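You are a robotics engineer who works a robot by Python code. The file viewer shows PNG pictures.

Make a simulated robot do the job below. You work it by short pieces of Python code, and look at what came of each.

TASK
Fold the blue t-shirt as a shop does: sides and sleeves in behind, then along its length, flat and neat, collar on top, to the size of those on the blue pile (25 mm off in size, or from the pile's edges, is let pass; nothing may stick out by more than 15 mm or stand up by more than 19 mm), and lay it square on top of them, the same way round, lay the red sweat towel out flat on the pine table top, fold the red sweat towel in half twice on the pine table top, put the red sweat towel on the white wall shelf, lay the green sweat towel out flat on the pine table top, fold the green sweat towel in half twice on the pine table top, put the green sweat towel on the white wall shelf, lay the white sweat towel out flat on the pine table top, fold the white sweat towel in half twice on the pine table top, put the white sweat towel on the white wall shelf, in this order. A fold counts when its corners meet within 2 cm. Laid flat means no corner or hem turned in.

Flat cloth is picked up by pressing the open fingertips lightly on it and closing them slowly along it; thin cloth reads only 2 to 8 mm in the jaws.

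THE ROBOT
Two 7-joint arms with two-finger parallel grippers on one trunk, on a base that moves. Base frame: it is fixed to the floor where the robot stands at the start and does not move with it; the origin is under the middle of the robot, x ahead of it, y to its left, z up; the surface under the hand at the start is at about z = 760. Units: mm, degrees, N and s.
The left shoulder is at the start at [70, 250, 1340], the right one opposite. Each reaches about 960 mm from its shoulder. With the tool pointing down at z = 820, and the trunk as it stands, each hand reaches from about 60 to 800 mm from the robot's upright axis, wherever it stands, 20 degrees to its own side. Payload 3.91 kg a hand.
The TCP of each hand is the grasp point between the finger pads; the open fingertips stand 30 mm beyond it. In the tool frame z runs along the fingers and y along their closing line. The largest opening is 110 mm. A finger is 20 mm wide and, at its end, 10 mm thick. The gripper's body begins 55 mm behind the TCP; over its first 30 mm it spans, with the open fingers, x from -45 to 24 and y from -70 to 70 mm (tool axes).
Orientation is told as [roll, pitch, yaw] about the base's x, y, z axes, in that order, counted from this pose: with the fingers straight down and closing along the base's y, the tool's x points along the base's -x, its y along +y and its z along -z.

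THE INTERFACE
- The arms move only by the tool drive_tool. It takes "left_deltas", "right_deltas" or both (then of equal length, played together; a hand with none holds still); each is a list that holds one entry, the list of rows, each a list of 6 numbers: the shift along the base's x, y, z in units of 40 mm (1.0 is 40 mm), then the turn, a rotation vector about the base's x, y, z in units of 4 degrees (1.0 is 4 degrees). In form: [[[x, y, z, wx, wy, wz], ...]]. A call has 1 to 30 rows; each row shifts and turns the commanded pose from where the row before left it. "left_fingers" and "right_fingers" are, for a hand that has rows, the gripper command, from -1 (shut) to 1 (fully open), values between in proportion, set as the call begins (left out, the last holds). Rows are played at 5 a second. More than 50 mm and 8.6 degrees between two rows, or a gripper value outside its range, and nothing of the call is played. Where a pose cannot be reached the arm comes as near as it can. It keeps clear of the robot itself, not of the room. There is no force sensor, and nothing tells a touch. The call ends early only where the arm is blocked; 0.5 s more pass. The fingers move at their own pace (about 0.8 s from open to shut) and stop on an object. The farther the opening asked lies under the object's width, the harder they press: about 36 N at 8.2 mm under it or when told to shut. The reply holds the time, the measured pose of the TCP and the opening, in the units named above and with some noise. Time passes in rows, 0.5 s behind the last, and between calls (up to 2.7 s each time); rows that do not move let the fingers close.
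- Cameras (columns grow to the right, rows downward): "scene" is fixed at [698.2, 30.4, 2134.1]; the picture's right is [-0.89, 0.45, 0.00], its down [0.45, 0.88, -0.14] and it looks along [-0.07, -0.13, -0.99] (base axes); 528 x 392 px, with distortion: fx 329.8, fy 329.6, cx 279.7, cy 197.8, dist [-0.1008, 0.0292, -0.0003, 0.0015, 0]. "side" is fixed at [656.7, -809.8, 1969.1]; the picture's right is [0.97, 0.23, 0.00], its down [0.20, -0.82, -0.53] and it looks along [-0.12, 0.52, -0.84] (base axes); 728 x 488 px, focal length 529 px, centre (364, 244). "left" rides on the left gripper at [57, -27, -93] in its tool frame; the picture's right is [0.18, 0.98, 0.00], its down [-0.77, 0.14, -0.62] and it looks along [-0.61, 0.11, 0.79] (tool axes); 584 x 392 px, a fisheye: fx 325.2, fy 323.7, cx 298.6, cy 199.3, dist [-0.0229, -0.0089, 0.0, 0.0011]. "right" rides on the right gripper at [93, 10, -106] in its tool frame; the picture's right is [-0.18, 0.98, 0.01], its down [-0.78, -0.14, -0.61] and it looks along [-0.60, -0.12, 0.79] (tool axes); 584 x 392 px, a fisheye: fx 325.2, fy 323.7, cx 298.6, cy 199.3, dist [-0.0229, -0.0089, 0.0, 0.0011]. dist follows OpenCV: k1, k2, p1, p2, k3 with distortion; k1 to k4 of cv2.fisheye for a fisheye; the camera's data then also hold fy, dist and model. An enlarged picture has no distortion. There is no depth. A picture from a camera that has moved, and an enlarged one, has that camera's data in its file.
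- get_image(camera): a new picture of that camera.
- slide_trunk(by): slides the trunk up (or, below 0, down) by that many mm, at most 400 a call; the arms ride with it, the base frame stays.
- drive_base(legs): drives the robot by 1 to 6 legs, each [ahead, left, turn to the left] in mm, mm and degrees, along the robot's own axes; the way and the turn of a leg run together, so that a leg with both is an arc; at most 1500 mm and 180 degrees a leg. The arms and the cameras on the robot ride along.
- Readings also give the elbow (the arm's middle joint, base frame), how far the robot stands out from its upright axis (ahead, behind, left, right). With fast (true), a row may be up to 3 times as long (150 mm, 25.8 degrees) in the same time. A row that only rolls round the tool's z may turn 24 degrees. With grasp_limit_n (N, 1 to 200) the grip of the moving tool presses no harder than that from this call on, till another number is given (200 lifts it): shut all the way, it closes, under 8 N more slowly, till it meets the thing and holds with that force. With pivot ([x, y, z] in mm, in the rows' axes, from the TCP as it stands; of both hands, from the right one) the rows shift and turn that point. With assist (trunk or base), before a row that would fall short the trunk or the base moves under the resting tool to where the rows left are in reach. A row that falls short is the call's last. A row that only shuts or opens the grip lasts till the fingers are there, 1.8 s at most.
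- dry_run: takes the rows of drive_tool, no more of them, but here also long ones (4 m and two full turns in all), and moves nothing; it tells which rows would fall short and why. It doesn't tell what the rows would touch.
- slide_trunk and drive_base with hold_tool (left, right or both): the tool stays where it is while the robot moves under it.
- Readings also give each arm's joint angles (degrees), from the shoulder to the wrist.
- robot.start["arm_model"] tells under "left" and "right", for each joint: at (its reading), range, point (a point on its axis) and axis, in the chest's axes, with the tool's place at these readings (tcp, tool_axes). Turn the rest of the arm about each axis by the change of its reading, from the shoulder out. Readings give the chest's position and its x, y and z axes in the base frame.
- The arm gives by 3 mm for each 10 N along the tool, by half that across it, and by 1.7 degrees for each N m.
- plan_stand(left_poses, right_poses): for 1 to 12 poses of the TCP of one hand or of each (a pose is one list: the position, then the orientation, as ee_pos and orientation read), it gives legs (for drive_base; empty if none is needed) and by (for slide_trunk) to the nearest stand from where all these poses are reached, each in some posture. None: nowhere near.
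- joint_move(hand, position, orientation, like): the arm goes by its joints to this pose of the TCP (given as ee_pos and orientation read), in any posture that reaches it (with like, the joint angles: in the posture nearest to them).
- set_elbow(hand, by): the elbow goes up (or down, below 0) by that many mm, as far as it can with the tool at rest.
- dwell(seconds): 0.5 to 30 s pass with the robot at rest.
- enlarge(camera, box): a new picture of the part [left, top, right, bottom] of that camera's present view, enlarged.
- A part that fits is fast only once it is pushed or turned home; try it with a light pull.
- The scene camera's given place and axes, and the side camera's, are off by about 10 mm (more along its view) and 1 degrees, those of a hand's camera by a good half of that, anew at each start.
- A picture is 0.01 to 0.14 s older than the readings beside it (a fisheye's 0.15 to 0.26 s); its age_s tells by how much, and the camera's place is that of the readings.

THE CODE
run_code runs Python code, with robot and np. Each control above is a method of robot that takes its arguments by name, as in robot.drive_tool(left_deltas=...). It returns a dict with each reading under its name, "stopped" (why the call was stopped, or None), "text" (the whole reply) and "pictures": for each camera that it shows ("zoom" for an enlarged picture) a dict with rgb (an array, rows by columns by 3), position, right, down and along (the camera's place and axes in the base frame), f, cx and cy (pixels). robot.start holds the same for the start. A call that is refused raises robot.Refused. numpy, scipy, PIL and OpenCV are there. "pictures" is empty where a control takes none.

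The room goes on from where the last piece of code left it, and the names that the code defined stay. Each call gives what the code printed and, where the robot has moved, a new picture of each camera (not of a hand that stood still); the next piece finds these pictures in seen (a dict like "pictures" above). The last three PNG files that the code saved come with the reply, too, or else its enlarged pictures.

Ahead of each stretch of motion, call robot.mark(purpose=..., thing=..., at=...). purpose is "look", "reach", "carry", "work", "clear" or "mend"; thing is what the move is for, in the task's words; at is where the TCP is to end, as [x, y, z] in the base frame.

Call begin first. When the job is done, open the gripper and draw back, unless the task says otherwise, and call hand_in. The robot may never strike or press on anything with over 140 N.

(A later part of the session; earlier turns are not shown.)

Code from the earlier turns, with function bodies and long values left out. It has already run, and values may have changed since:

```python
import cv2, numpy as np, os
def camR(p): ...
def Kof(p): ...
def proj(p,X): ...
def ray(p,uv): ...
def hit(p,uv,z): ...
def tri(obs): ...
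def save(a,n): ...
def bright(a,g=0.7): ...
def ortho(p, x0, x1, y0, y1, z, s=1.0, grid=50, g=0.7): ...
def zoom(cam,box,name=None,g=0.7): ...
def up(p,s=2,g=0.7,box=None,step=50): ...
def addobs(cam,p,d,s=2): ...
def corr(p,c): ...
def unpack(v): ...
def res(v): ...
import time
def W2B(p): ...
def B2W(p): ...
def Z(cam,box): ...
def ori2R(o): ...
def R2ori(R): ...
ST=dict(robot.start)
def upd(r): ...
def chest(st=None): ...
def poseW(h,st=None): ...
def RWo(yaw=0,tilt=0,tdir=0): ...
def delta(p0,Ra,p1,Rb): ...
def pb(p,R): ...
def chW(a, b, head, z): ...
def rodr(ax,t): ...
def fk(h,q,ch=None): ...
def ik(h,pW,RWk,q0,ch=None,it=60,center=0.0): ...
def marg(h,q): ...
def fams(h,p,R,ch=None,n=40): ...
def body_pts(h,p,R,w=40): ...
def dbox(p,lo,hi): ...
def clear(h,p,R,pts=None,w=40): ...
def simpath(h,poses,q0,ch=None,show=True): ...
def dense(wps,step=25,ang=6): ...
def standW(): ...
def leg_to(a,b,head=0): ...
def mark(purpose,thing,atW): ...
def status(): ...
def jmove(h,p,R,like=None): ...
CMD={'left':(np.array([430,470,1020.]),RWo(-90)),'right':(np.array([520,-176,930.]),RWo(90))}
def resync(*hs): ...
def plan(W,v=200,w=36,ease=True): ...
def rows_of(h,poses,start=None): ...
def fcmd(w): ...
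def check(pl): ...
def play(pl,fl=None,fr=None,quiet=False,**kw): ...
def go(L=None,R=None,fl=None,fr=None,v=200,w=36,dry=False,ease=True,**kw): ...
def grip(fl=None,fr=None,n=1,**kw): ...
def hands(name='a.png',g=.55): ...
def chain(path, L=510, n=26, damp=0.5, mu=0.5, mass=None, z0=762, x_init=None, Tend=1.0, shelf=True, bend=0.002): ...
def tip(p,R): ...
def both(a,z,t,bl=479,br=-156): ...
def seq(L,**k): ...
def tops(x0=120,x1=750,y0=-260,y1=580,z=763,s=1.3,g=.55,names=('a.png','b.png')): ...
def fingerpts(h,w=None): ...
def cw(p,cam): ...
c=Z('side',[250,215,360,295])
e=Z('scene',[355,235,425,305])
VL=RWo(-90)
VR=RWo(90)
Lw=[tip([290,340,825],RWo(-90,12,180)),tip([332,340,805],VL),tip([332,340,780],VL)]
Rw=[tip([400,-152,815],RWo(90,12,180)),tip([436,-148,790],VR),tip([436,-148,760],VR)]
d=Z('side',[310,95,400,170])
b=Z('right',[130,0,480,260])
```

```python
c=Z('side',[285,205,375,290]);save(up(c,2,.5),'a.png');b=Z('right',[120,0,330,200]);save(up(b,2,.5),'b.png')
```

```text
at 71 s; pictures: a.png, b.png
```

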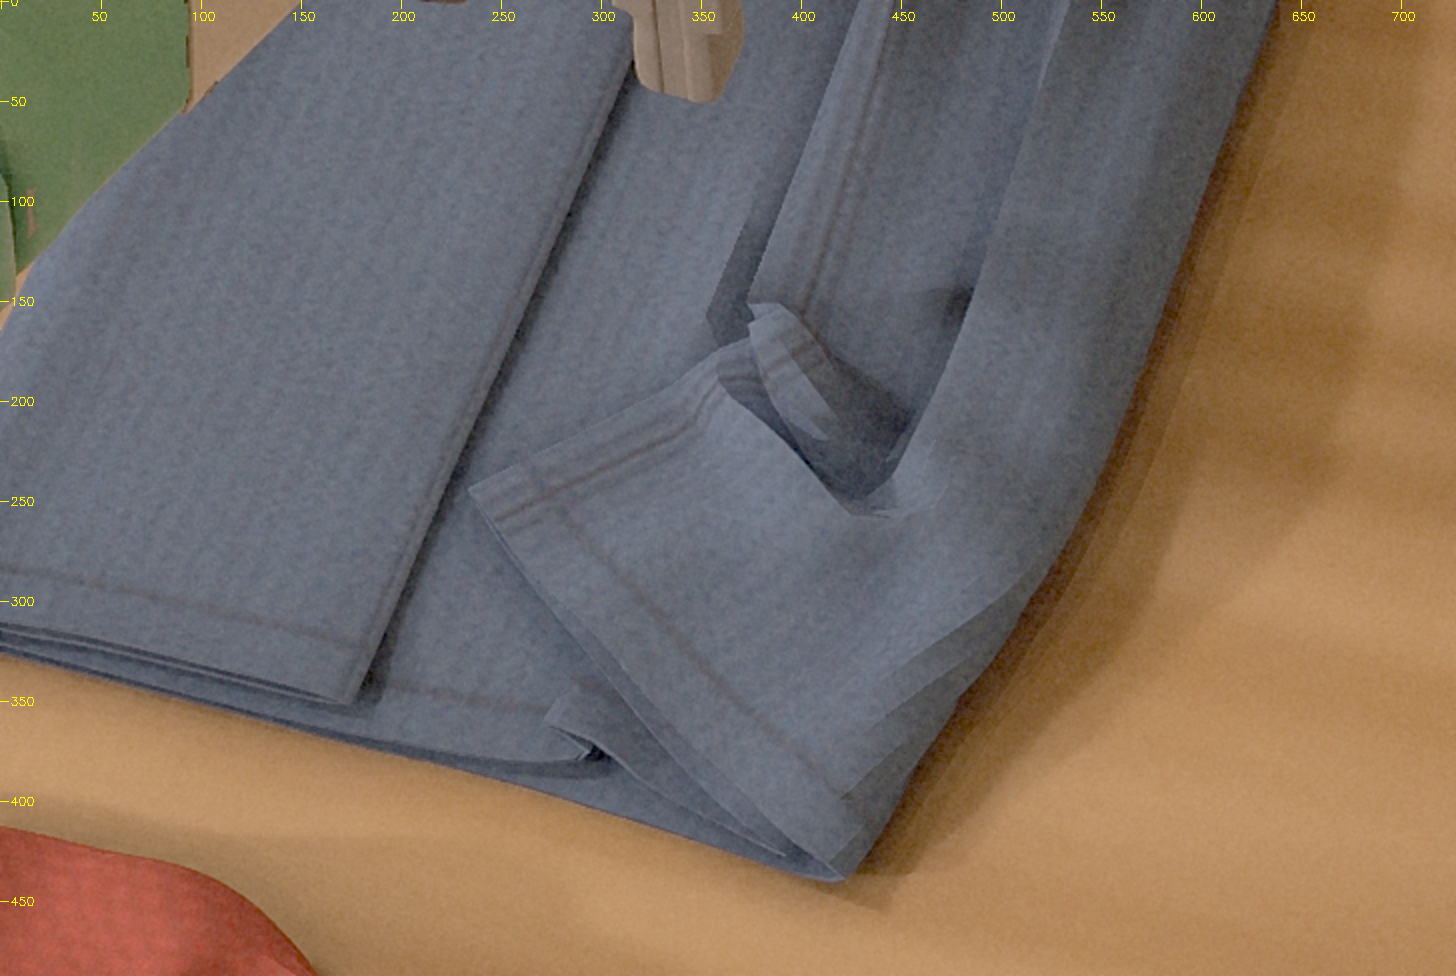

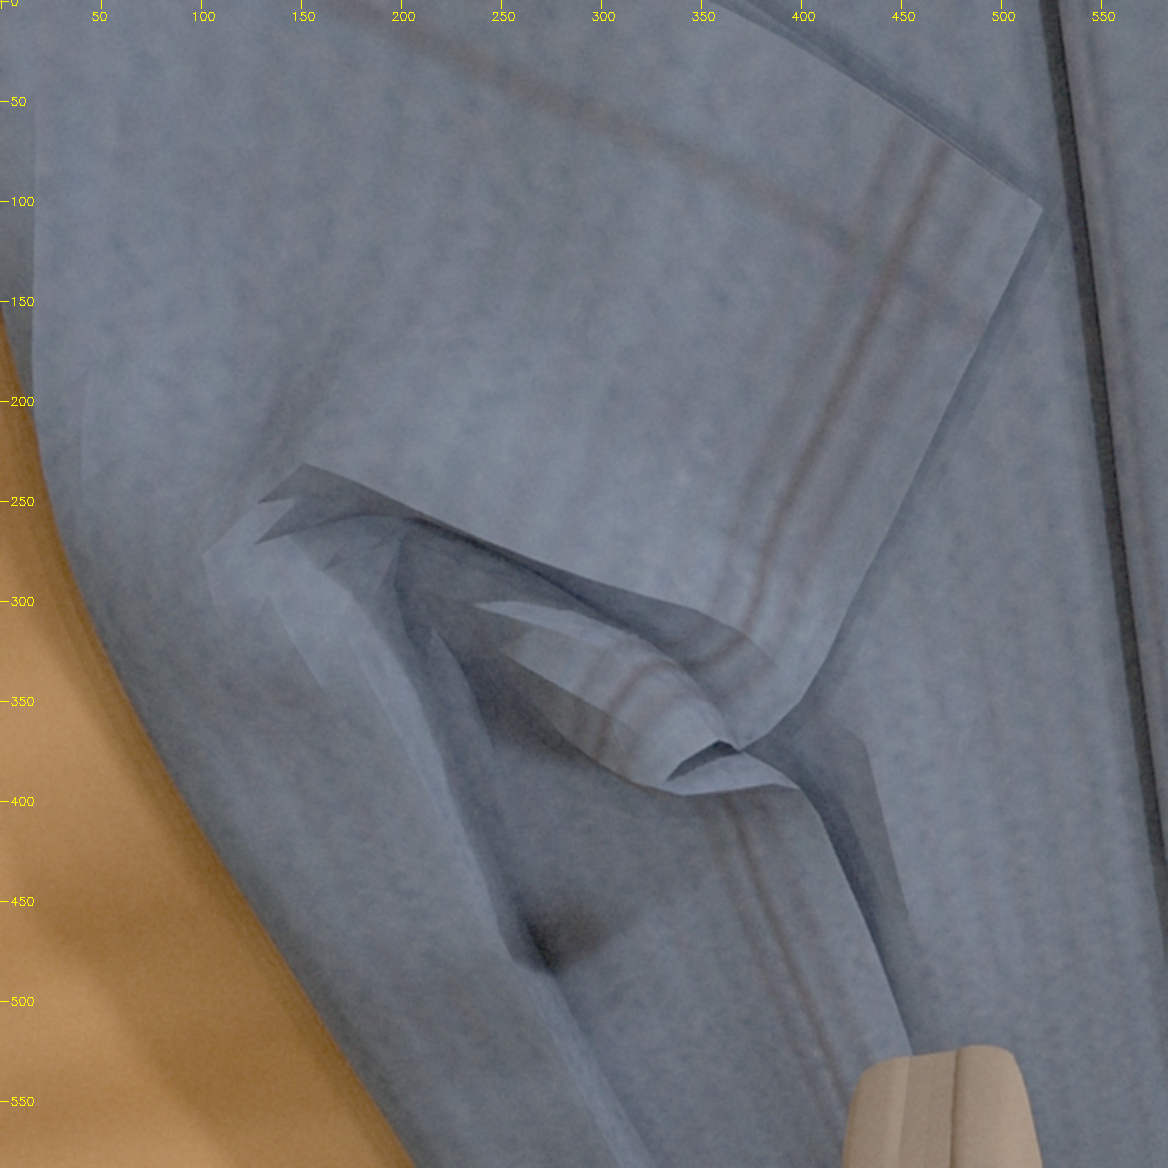

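```python
mark('mend','blue t-shirt',[416,-185,800])
r=go(R=[tip([405,15,800],VR),tip([410,5,769],VR),tip([411,-60,768],VR),tip([416,-150,768],VR),tip([420,-172,772],VR),tip([432,-165,800],VR)],fr=14,v=[120,100,80,80,80,100])
s1,s2=tops(names=('a.png',None),x0=180,x1=560,s=1.7);b=Z('right',[150,80,480,290]);save(up(b,2,.5),'b.png')
c=Z('side',[285,205,375,290]);save(up(c,1,.5),'c.png')
```

```text
right [ 432.1 -165.3  829.4] dev [ 0.1 -0.3 -0.6] 0.1deg w 14.0 q [ 46.  60. -87. 107.  57. -64. -36.] elb [ 224. -422. 1190.]
t 75.5 chest z 1339.6
at 75 s; pictures: scene, right, side, a.png, b.png, c.png
```

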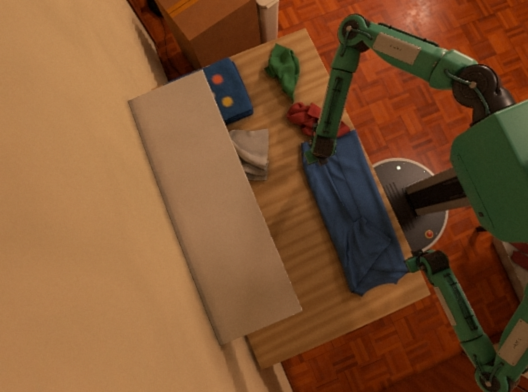

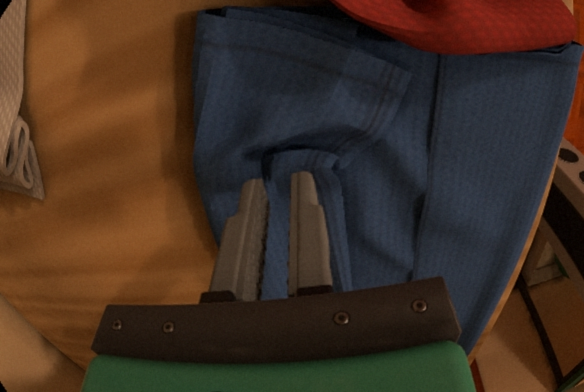

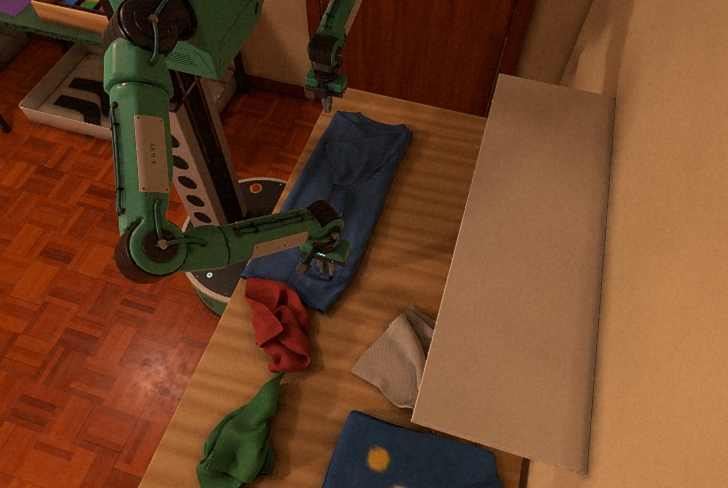

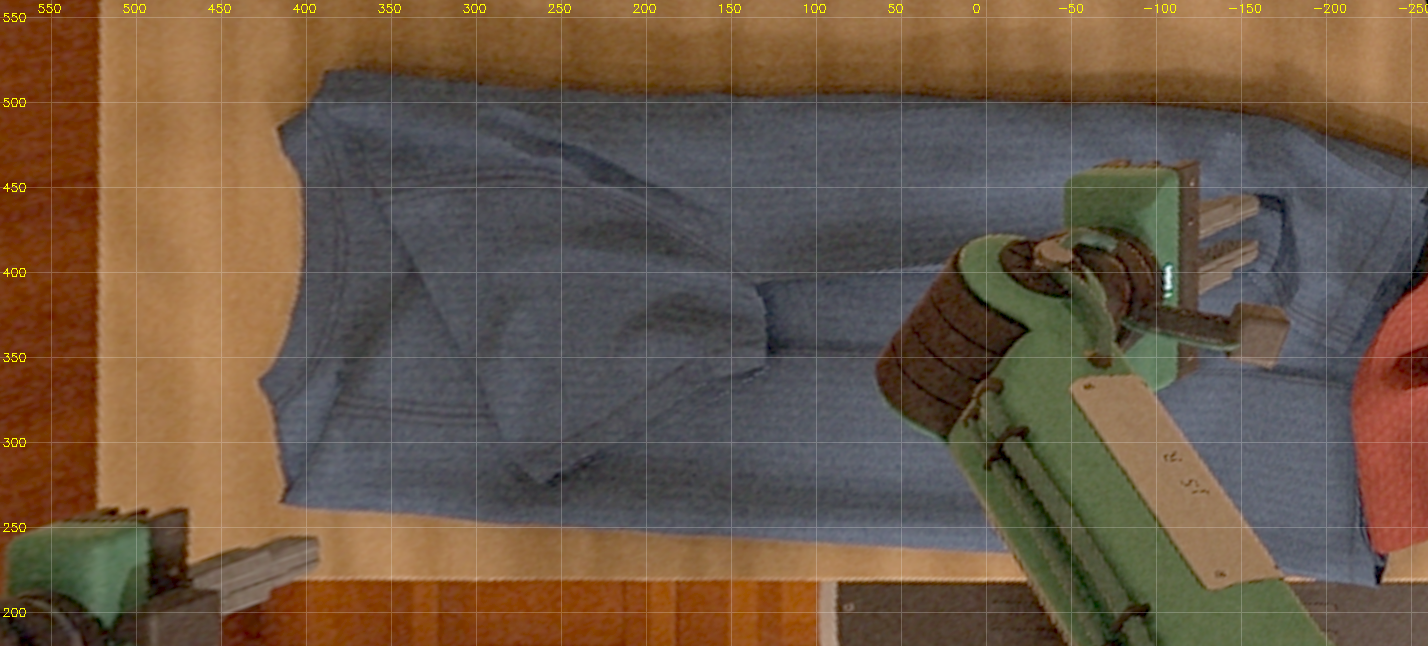

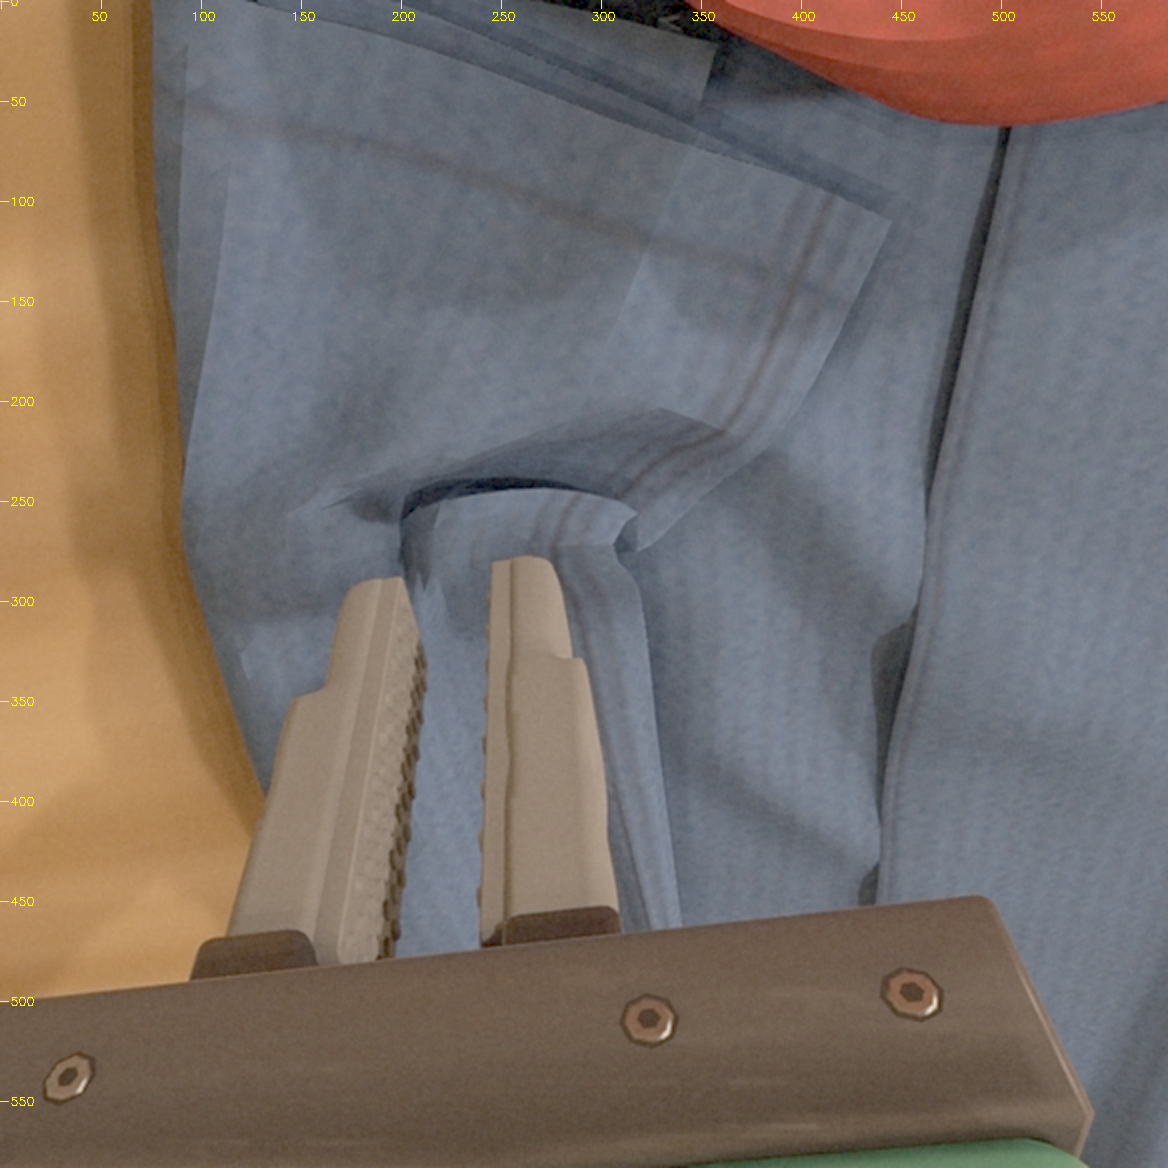

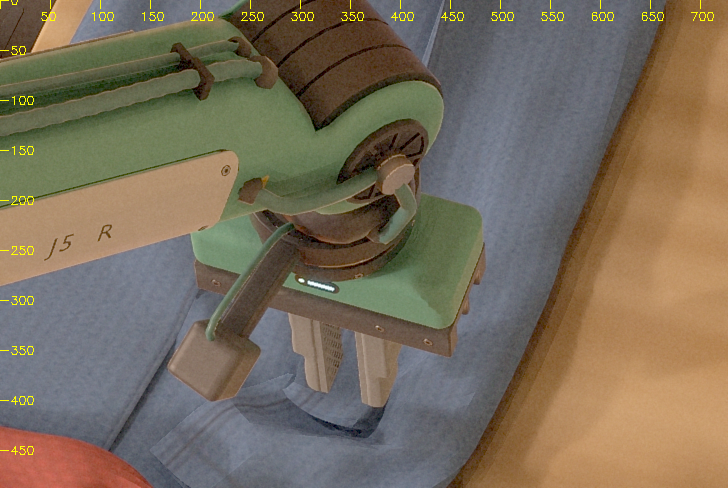

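```python
mark('mend','blue t-shirt',[372,508,796])
R5=RWo(-95)
r=go(L=[tip([345,358,815],RWo(-93)),tip([392,362,790],R5),tip([392,362,766],R5)],fl=110,v=[120,100,45])
r=go(L=[tip([372,508,766],VL)],v=90)
s1,s2=tops(names=('a.png','c.png'),x0=180,x1=560,s=1.7);b=Z('right',[150,80,480,290]);save(up(b,1,.5),'b.png')
```

```text
left [393.  362.  796.8] dev [ 1.  -0.   0.8] 0.3deg w 109.7 q [  51.   45. -101.  109.   48.  -66.  -19.] elb [ 296.  681. 1150.]
t 78.0 chest z 1340.0
left [372.4 507.6 796.7] dev [ 0.4 -0.4  0.7] 0.3deg w 109.7 q [  50.   63. -102.  110.   51.  -55.  -29.] elb [ 216.  761. 1210.]
t 80.5 chest z 1339.6
at 81 s; pictures: scene, left, side, a.png, c.png, b.png
```

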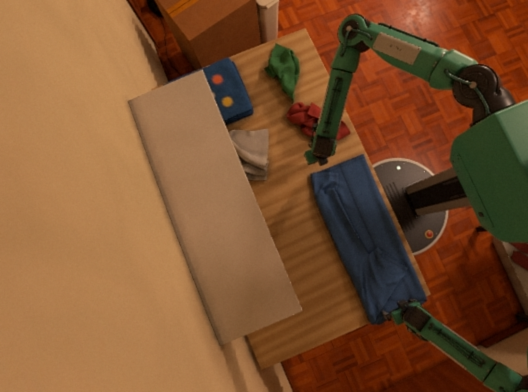

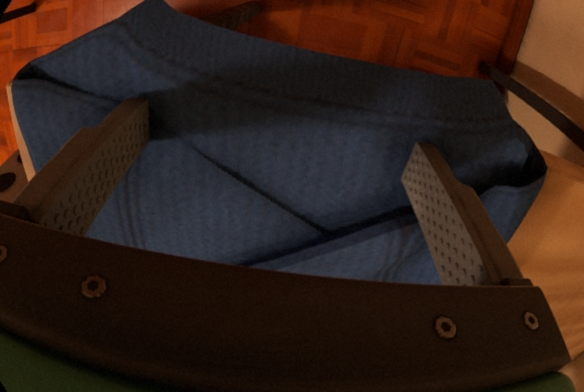

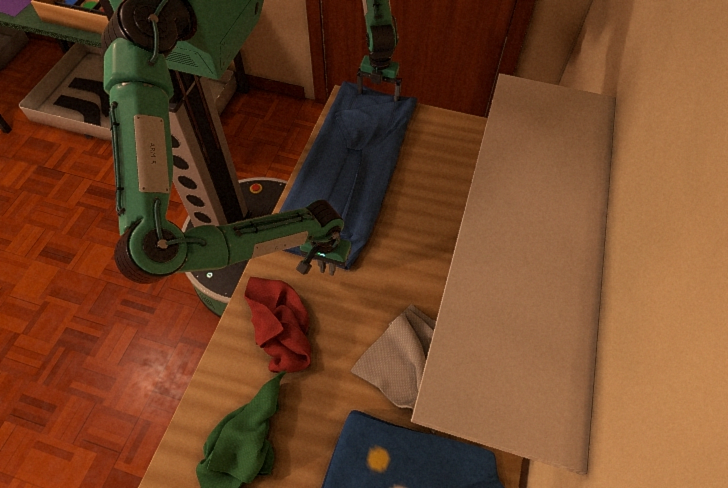

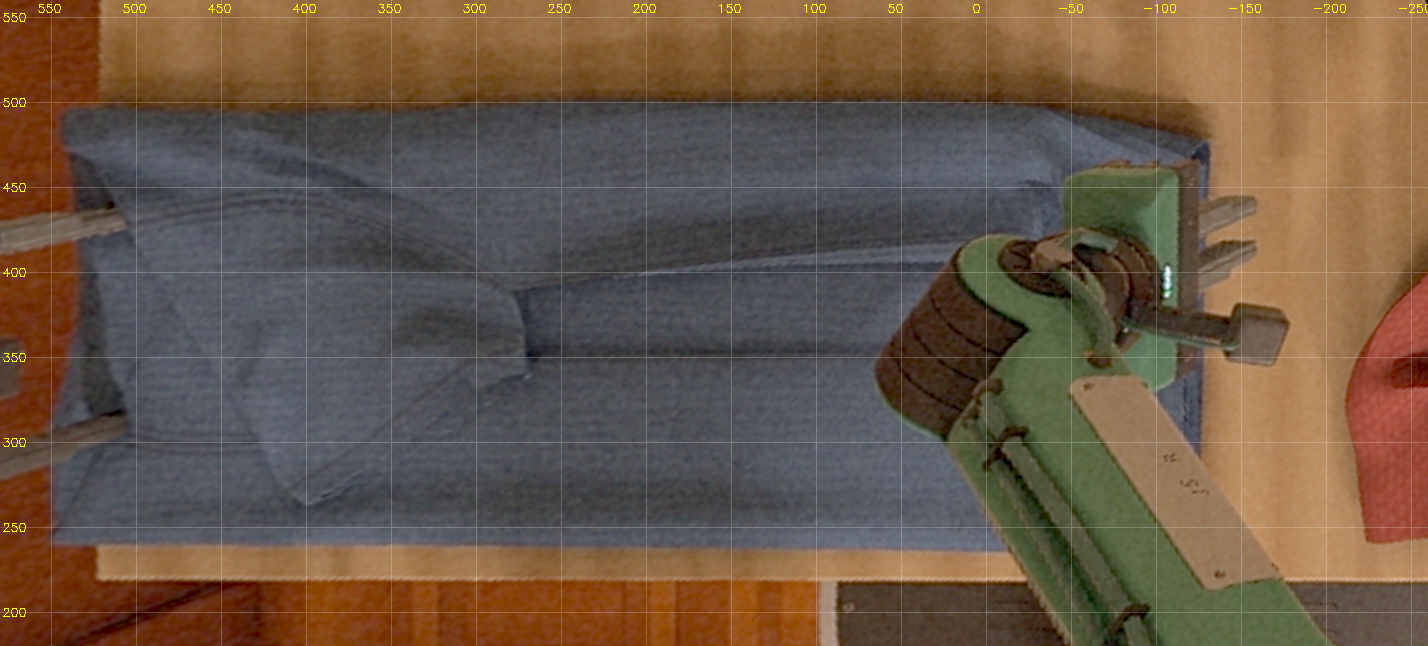

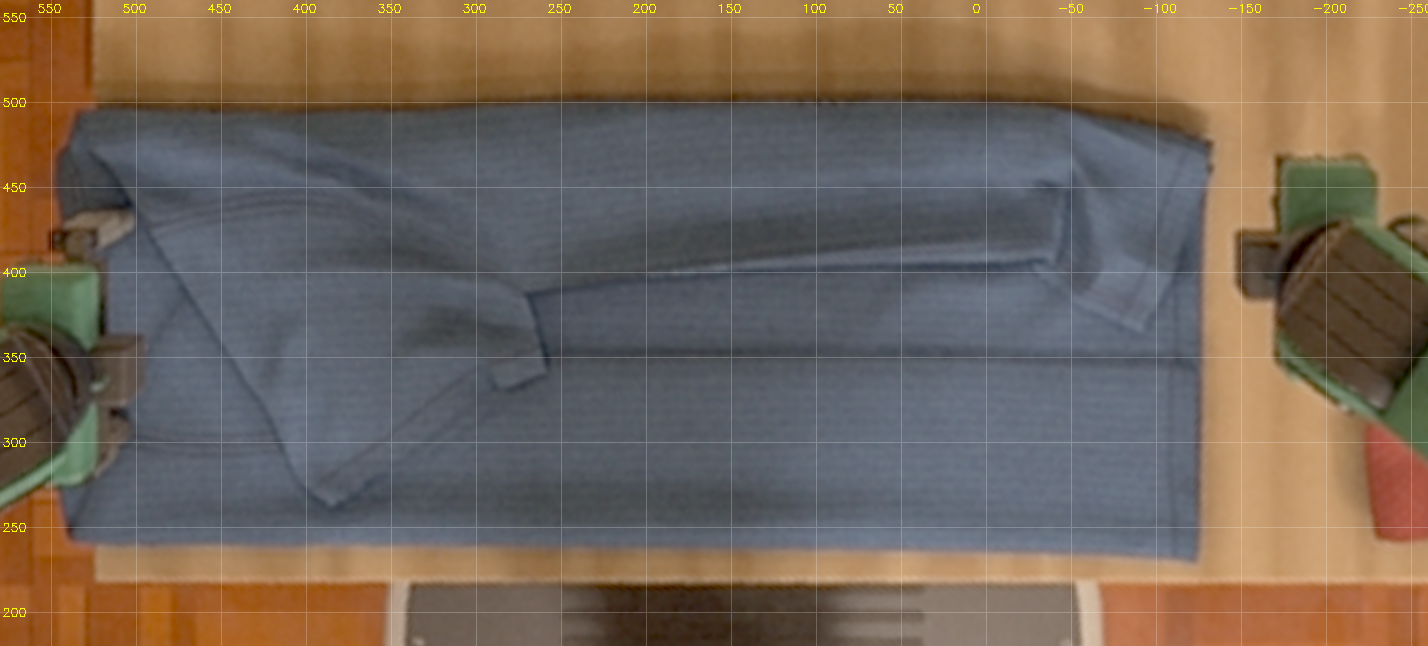

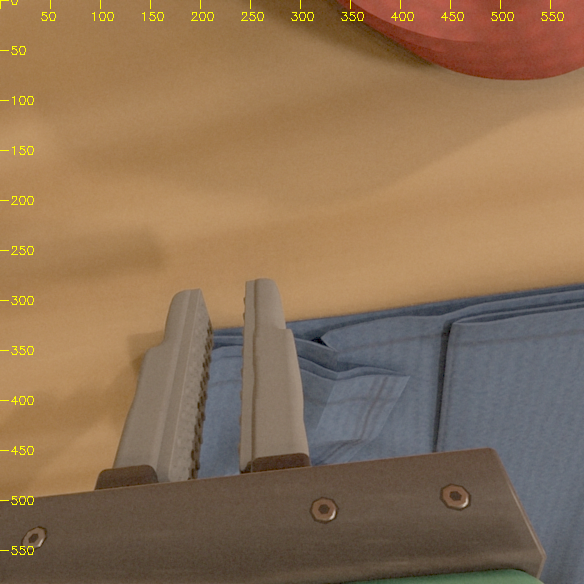

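```python
mark('mend','blue t-shirt',[420,-106,793])
R7=RWo(70)
r=go(L=[tip([372,508,764],VL)]*3,R=[tip([405,-105,800],RWo(78)),tip([391,-80,785],R7),tip([391,-80,762],R7)],fr=0,v=[120,100,45])
```

```text
left [372.3 507.6 796.2] dev [ 0.3 -0.4  2.2] 0.3deg w 109.7 q [  50.   63. -102.  110.   51.  -55.  -29.] elb [ 216.  761. 1210.]
right [391.3 -79.9 793.3] dev [0.3 0.1 1.3] 0.4deg w 0.0 q [ 40.  50. -87. 109.  47. -68.  -4.] elb [ 240. -383. 1135.]
t 83.0 chest z 1340.6
at 83 s; pictures: scene, right, side
```

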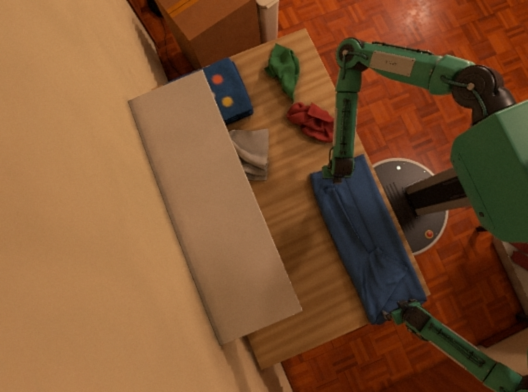

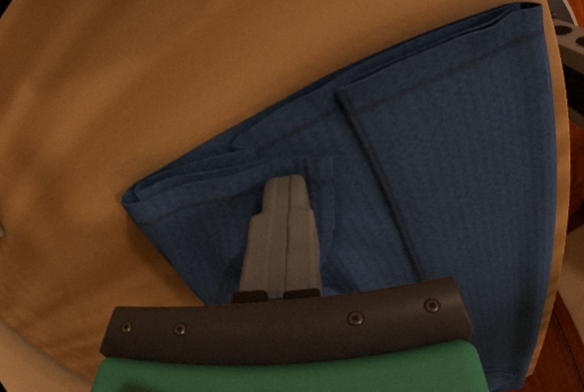

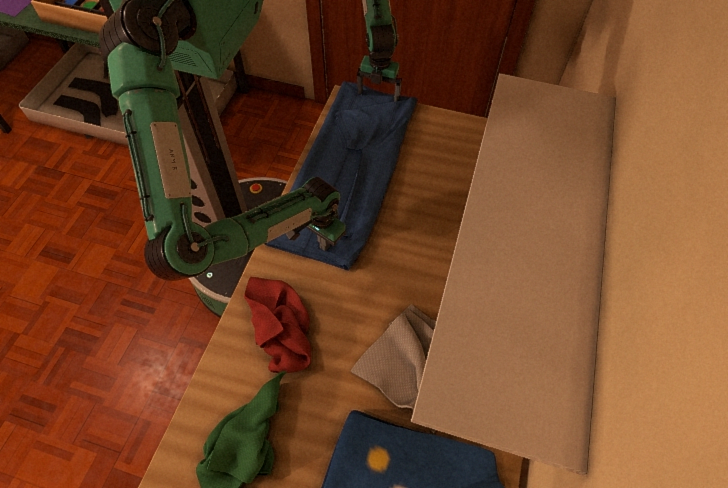

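```python
r=go(R=[tip([418,-106,762.3],RWo(89))],v=35,w=25)
s1,s2=tops(names=('a.png','c.png'),x0=180,x1=560,s=1.7);b=Z('right',[110,60,520,300]);save(up(b,2,.5),'b.png')
```

```text
right [ 417.2 -104.3  793.1] dev [-0.8  1.7  0.8] 0.3deg w 0.0 q [ 44.  52. -89. 105.  51. -65. -27.] elb [ 247. -390. 1152.]
t 84.7 chest z 1340.5
at 85 s; pictures: scene, right, side, a.png, c.png, b.png
```

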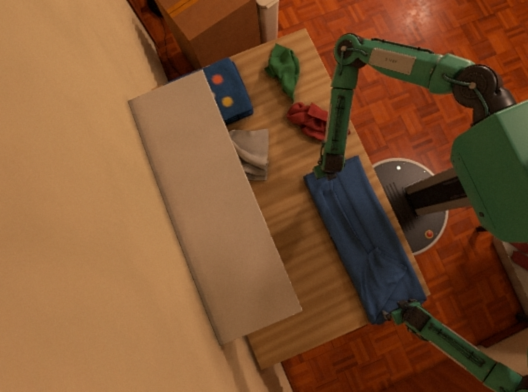

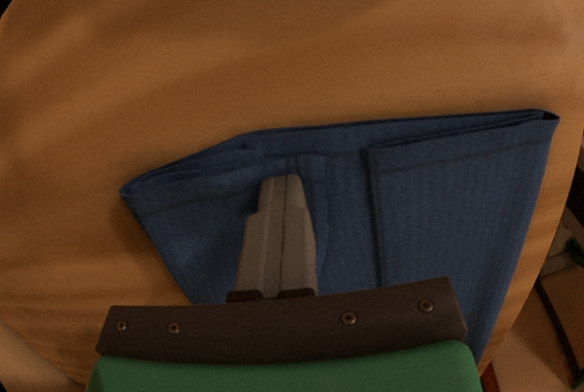

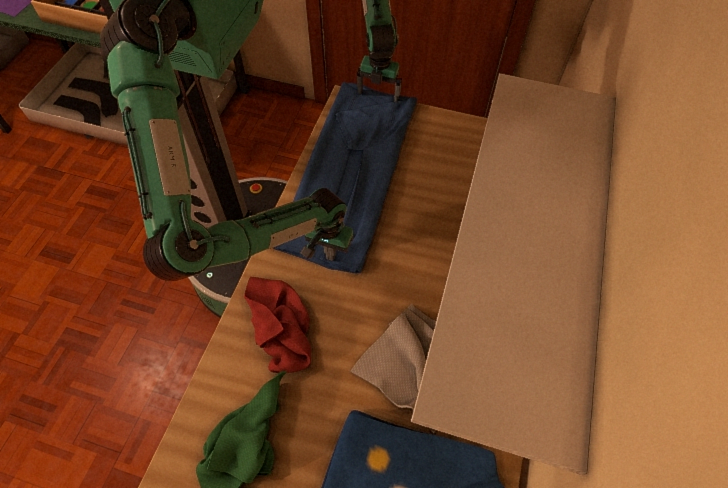

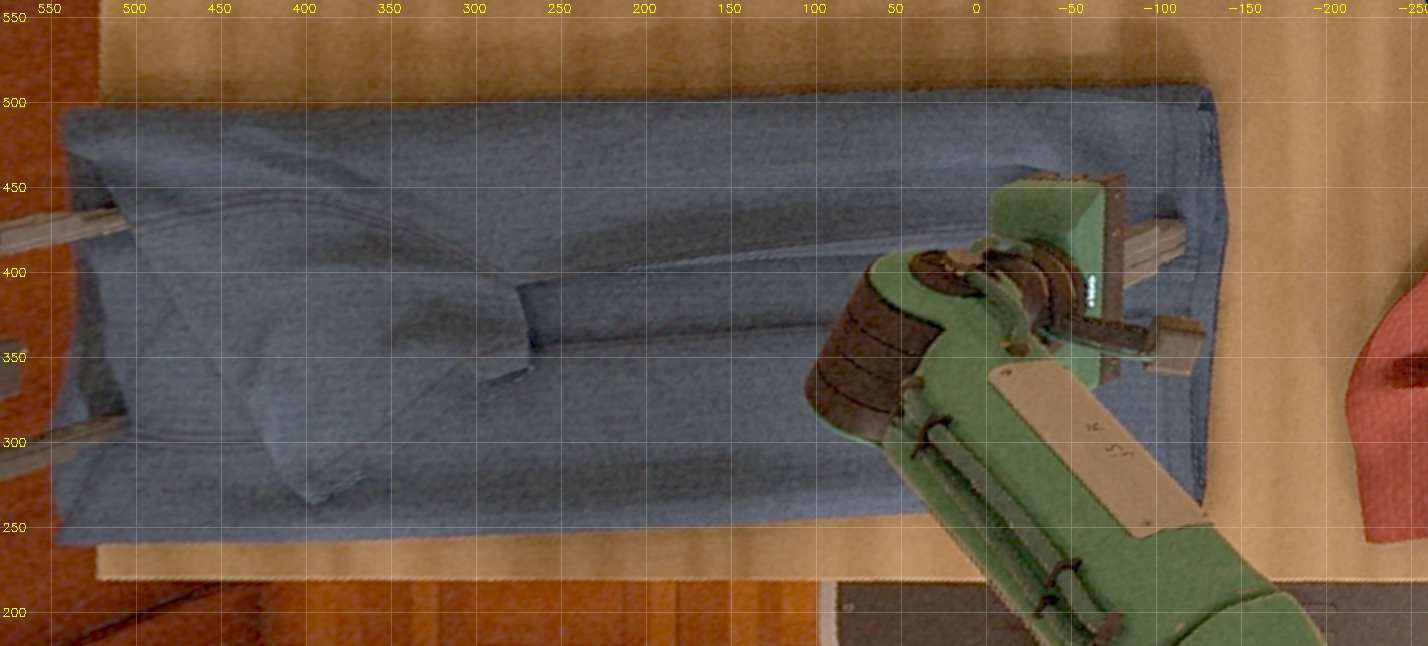

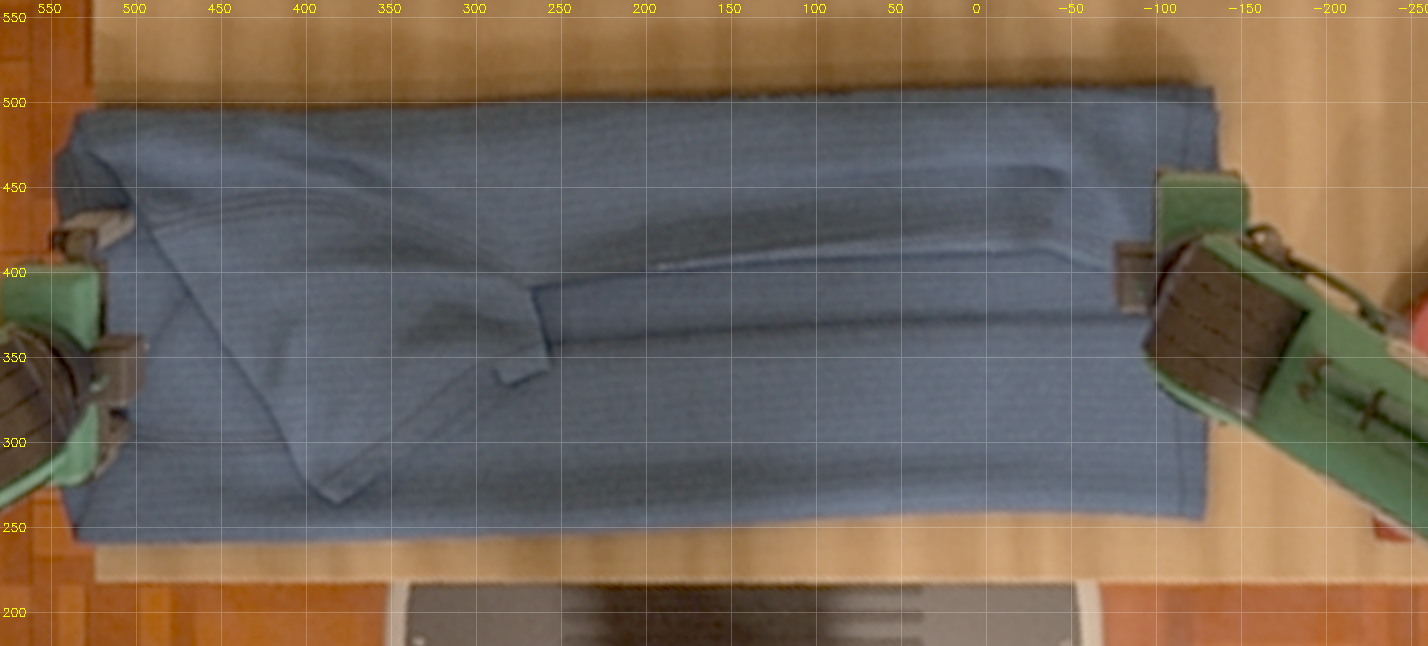

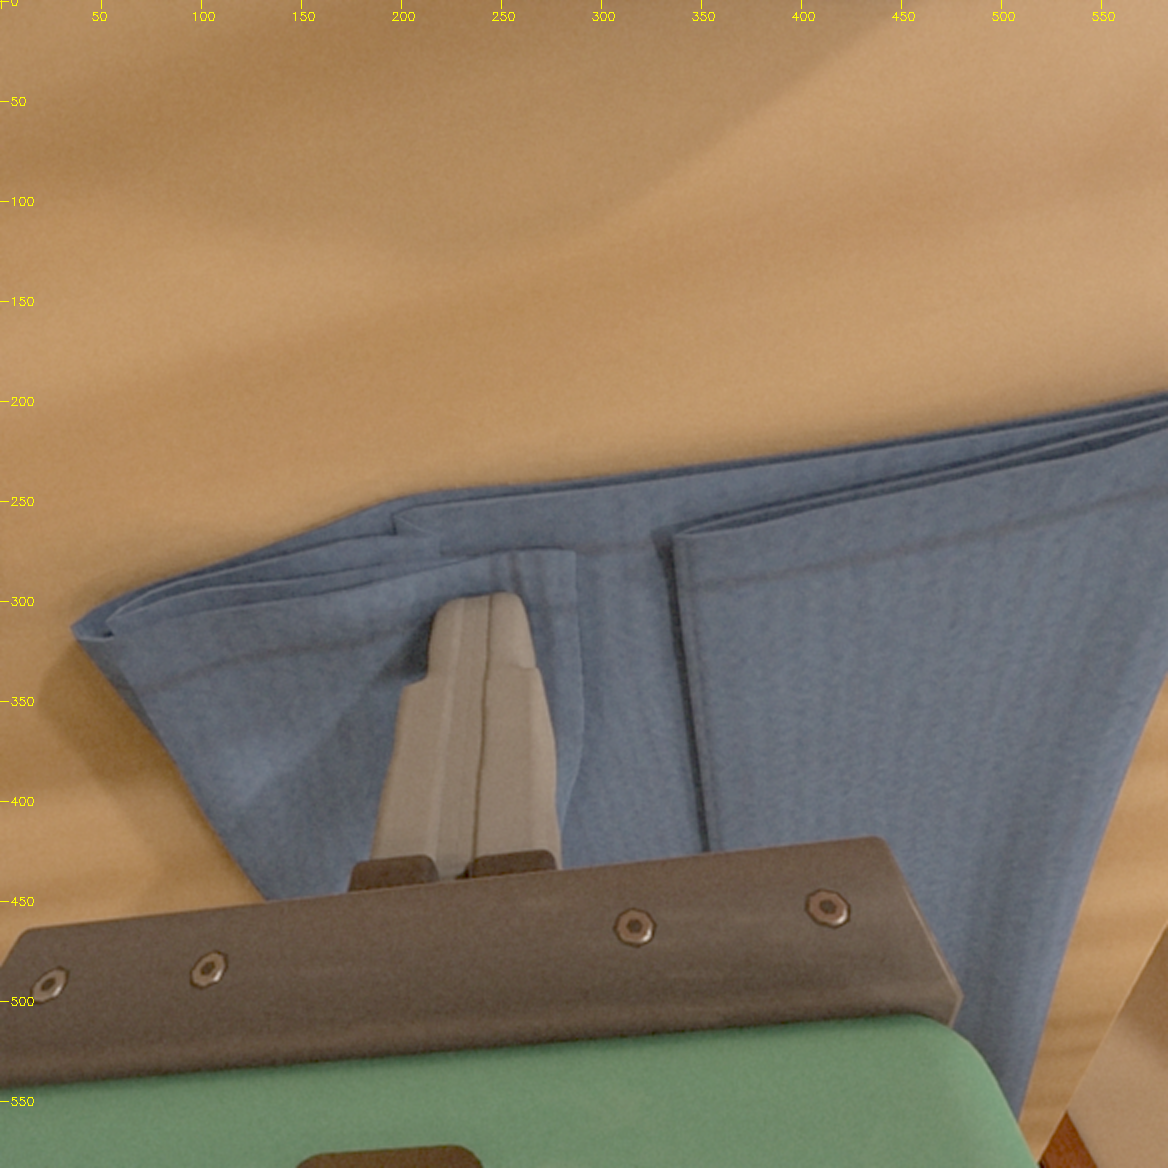

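```python
from scipy import ndimage as ndi
def tiles(cam,x0,x1,y0,y1,z,zm=5.0,rep=2):
    p=cw(robot.start['pictures'][cam],cam);H,Wd=p['rgb'].shape[:2]
    ppm=p['f']*zm/np.linalg.norm(np.array([(x0+x1)/2,(y0+y1)/2,z])-p['position']); T=0.62*H/ppm
    nx=int(np.ceil((x1-x0)/T));ny=int(np.ceil((y1-y0)/T));out=[]
    for i in range(nx):
        for j in range(ny):
            c=[x0+(i+.5)*(x1-x0)/nx,y0+(j+.5)*(y1-y0)/ny,z];u,v=proj(p,np.array(c,float))
            hw,hh=Wd/zm/2,H/zm/2;u=np.clip(u,hw,Wd-hw);v=np.clip(v,hh,H-hh)
            box=[int(u-hw),int(v-hh),int(u+hw),int(v+hh)]
            qs=[Z(cam,box) for _ in range(rep)];q=qs[0];q['rgb']=np.mean([k['rgb'] for k in qs],0).astype(np.float32);out.append(q)
    return out
def mosaic(T,X,Y,z):
    P=np.stack([X,Y,np.broadcast_to(z,X.shape)],-1);acc=np.zeros(X.shape+(3,),np.float32);ws=np.zeros(X.shape,np.float32)+1e-6
    for q in T:
        uv=proj(q,P).astype(np.float32);H,Wd=q['rgb'].shape[:2]
        w=np.clip(np.minimum(np.minimum(uv[...,0],Wd-1-uv[...,0]),np.minimum(uv[...,1],H-1-uv[...,1]))/30,0,1)
        acc+=cv2.remap(np.asarray(q['rgb'],np.float32),uv[...,0],uv[...,1],cv2.INTER_LINEAR)*w[...,None];ws+=w
    return acc/ws[...,None]
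def sweep(TA,TB,x0,x1,y0,y1,zs,s=1.0,win=7,lo=0.8,hi=4):
    Y,X=np.meshgrid(np.arange(y1,y0,-1/s),np.arange(x1,x0,-1/s));C=[]
    def f(T,z):
        g=np.log(mosaic(T,X,Y,z).sum(-1)+10);g=cv2.GaussianBlur(g,(0,0),lo*s)-cv2.GaussianBlur(g,(0,0),hi*s)
        return g/np.sqrt(cv2.GaussianBlur(g*g,(0,0),hi*s)+1e-6)
    for z in zs:
        a,b=f(TA,z),f(TB,z);G=lambda m:cv2.GaussianBlur(m,(0,0),win*s)
        C.append(G(a*b)/np.sqrt(G(a*a)*G(b*b)+1e-9))
    C=ndi.gaussian_filter1d(np.array(C),0.7,axis=0);k=C.argmax(0)
    return np.array(zs)[k].astype(float),C.max(0),X,Y
def hshow(Hm,Cf,X,Y,z0,z1,name,s=1.5,thr=0.2,base=None):
    im=cv2.applyColorMap(np.uint8(np.clip((Hm-z0)/(z1-z0),0,1)*255),cv2.COLORMAP_TURBO)[...,::-1].copy();im[Cf<thr]=0
    if base is not None: im=np.vstack([im,bright(base,.55)])
    im=cv2.resize(im,None,fx=s,fy=s,interpolation=cv2.INTER_NEAREST);k=s/(X[0,0]-X[1,0])
    for x in range(int(X.min()//50+1)*50,int(X.max()),50): cv2.putText(im,str(x),(2,int((X.max()-x)*k)+4),0,0.4,(255,255,255),1)
    for y in range(int(Y.min()//50+1)*50,int(Y.max()),50): cv2.putText(im,str(y),(int((Y.max()-y)*k)-12,12),0,0.4,(255,255,255),1)
    save(im,name)
t0=time.time()
TA=tiles('side',220,530,-150,540,770);TB_=tiles('scene',220,530,-150,540,770);print(len(TA),len(TB_),time.time()-t0)
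Hm,Cf,X,Y=sweep(TA,TB_,220,530,-150,540,np.arange(756,800,1.5));print(time.time()-t0)
hshow(Hm,Cf,X,Y,758,798,'a.png',base=mosaic(TB_,X,Y,Hm*0+768))
for b in(450,380,300,200,120): 
    j=int(540-b);print(b,[int(Hm[int(530-a),j]-760) for a in range(240,520,15)])
```

```text
8 8 18.809330224990845
28.068405628204346
450 [-1, 18, 18, -4, -2, 11, 11, 21, 23, 23, 21, 18, 17, 26, 23, 24, 36, 6, 11]
380 [2, 3, 21, 21, 17, 15, 15, 15, 15, 15, 15, -4, 14, 9, 12, 18, 24, 0, -1]
300 [-4, -4, 20, 12, 11, 12, 14, 17, 21, 9, 9, 14, 14, 15, 18, 21, 23, 5, 18]
200 [2, 20, 20, 12, 11, 11, 11, 11, 11, 39, 5, 20, 21, 12, 14, 17, 17, 17, 18]
120 [2, 2, 18, 12, 11, 11, 11, 11, 11, 36, 5, 5, 29, 11, 11, 18, 20, 20, 18]
at 85 s; pictures: a.png
```

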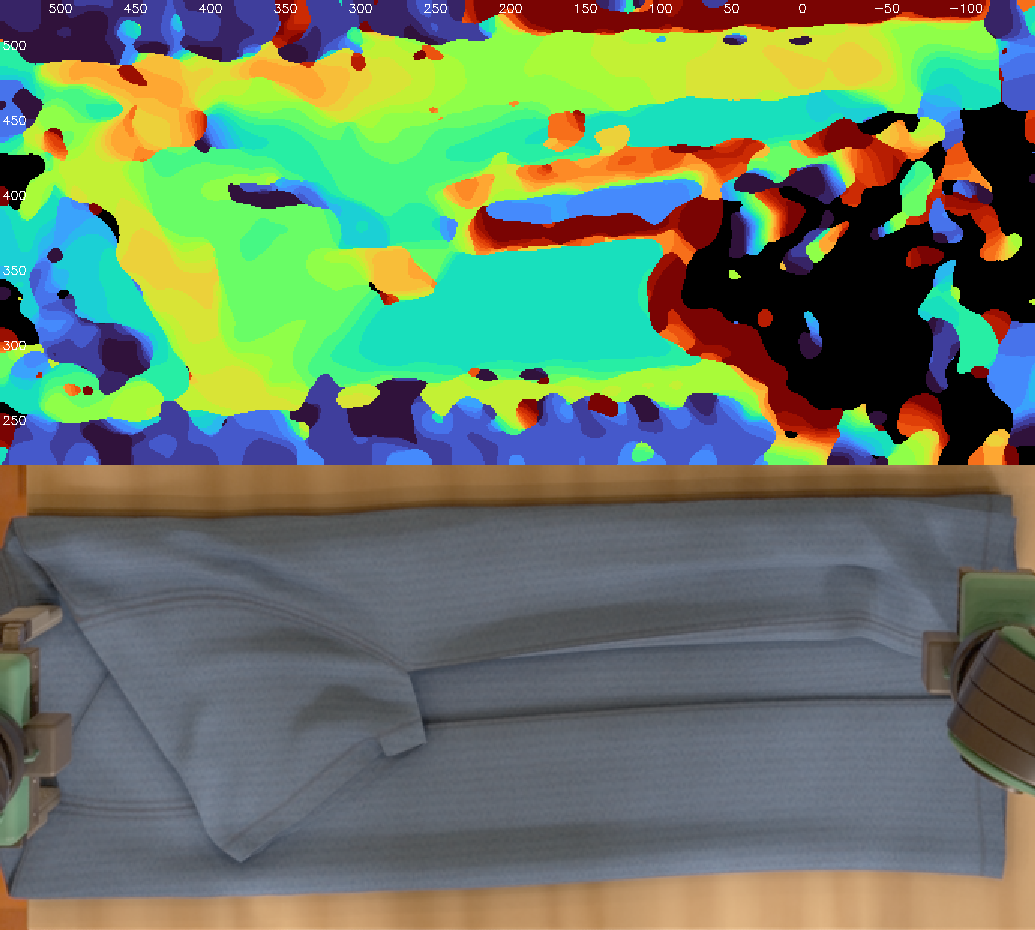

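```python
V0=RWo(0)
Lw=[tip([372,500,815],RWo(-85)),tip([450,200,835],RWo(-35)),tip([468,-30,805],V0),tip([468,-40,790],V0)]
Rw=[tip([416,-104,800],RWo(85)),tip([340,-70,815],RWo(35)),tip([292,-42,800],V0),tip([290,-40,785],V0)]
pl=go(L=Lw,R=Rw,dry=True)
for h,a,b in(('left',460,440),('right',264,400)): simpath(h,dense([pl[h][-1],tip([a,b,770],V0)],50),simpath(h,pl[h],ST[h+'_joint angles'],show=False)[-1][0])
```

```text
left err 0 margin 10 clear shelf/wall/table [206.7 464.1  77.7] q end [ 52.4 -13.3 -92.9  58.   55.2 -76.8  76.5] elbow [ 368.5  303.9 1105.6]
right err 0 margin 20 clear shelf/wall/table [260.3 502.1  69.8] q end [ 30.   51.  -85.4 122.2  34.8 -75.8  76.9] elbow [ 198.4 -382.9 1111.7]
rows 17 dry: every row is in reach
left err 0 margin 10 clear shelf/wall/table [212.8 469.   60. ] q end [ 47.4  49.9 -88.6  99.4  55.7 -65.1  57. ] elbow [ 266.   708.6 1155.8]
right err 0 margin 9 clear shelf/wall/table [349.1 613.5  60. ] q end [ 35.9 -14.2 -96.8  76.2  37.5 -86.3  95.4] elbow [ 286.8   32.3 1030. ]
at 85 s; pictures: scene, side
```

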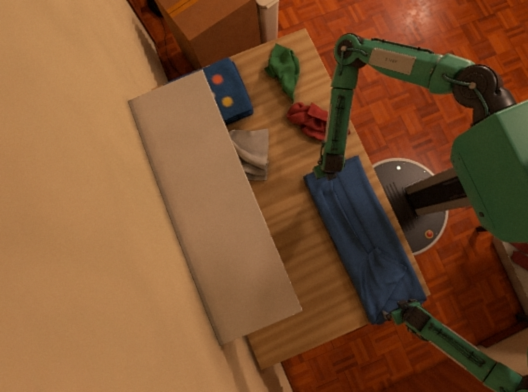

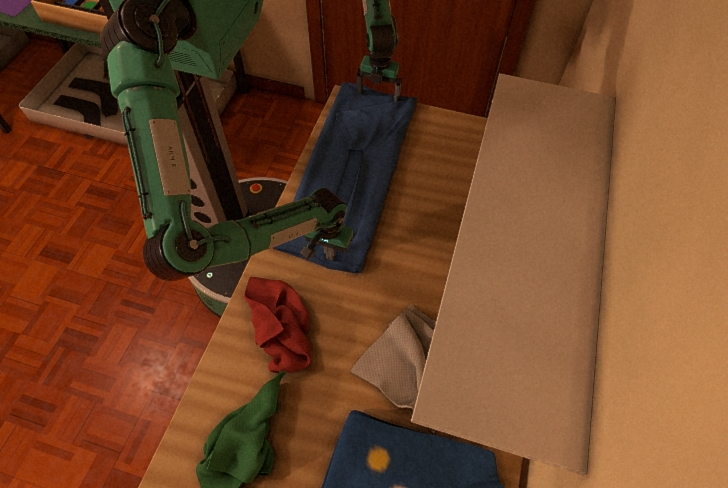

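```python
mark('mend','blue t-shirt',[468,-40,796])
def rise(dl=None,dr=None,v=120,**k):
    a={}
    if dl is not None:a['L']=[(CMD['left'][0]+(dl if np.ndim(dl) else[0,0,dl]),CMD['left'][1])]
    if dr is not None:a['R']=[(CMD['right'][0]+(dr if np.ndim(dr) else[0,0,dr]),CMD['right'][1])]
    return go(v=v,**a,**k)
rise(40,40,v=110,quiet=True)
Lw=[tip([440,230,830],RWo(-45)),tip([468,-25,808],V0),tip([468,-40,790],V0),tip([468,-40,766],V0)]
Rw=[tip([345,-70,815],RWo(42)),tip([292,-42,802],V0),tip([290,-40,784],V0),tip([290,-40,759],V0)]
r=go(L=Lw,R=Rw,fr=110,v=[220,220,80,45])
```

```text
left [468.4 -41.2 797.9] dev [ 0.4 -1.2  1.9] 0.2deg w 109.7 q [ 45. -14. -84.  56.  44. -79.  71.] elb [ 339.  298. 1071.]
right [289.9 -40.3 793.7] dev [-0.1 -0.3  4.7] 0.4deg w 109.9 q [ 23.  49. -79. 120.  32. -76.  73.] elb [ 174. -377. 1088.]
t 89.9 chest z 1340.5
at 90 s; pictures: scene, right, left, side
```

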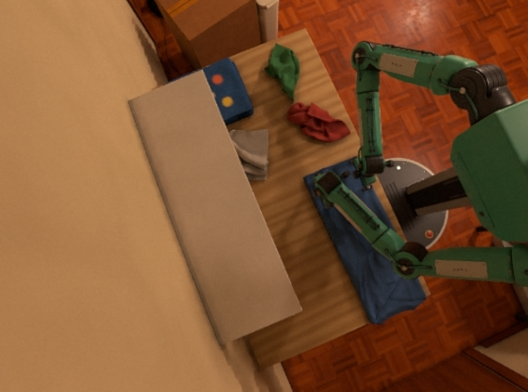

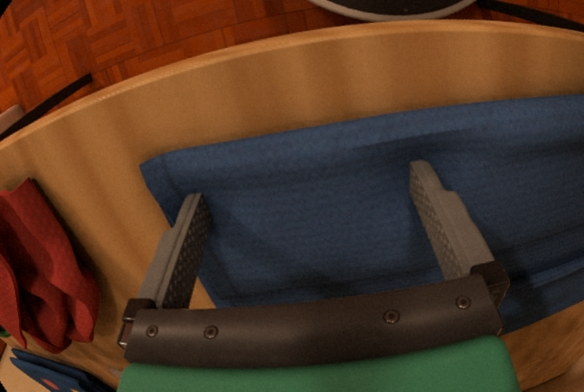

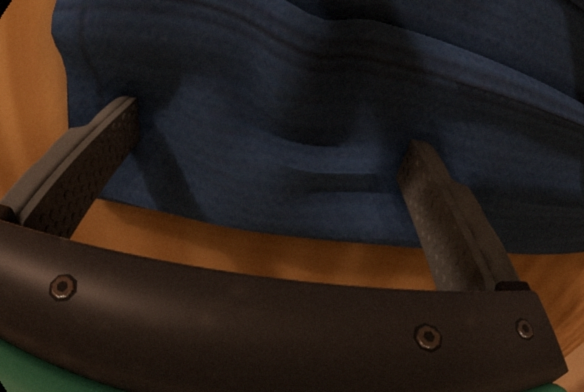

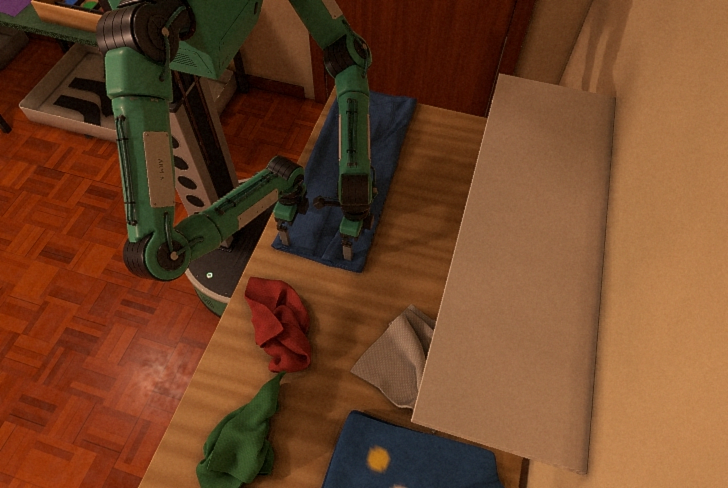

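```python
r=go(L=[tip([472,-40,767.6],V0),tip([506,-40,767.6],V0)],v=40)
s1,s2=tops(names=('a.png','c.png'),x0=180,x1=580,s=1.7);c=Z('side',[270,190,400,285]);save(up(c,2,.5),'b.png')
```

```text
left [505.4 -41.5 798.2] dev [-0.6 -1.5  0.6] 0.4deg w 109.7 q [ 47. -16. -81.  47.  46. -77.  66.] elb [ 344.  281. 1086.]
t 91.5 chest z 1340.2
at 92 s; pictures: scene, left, side, a.png, c.png, b.png
```

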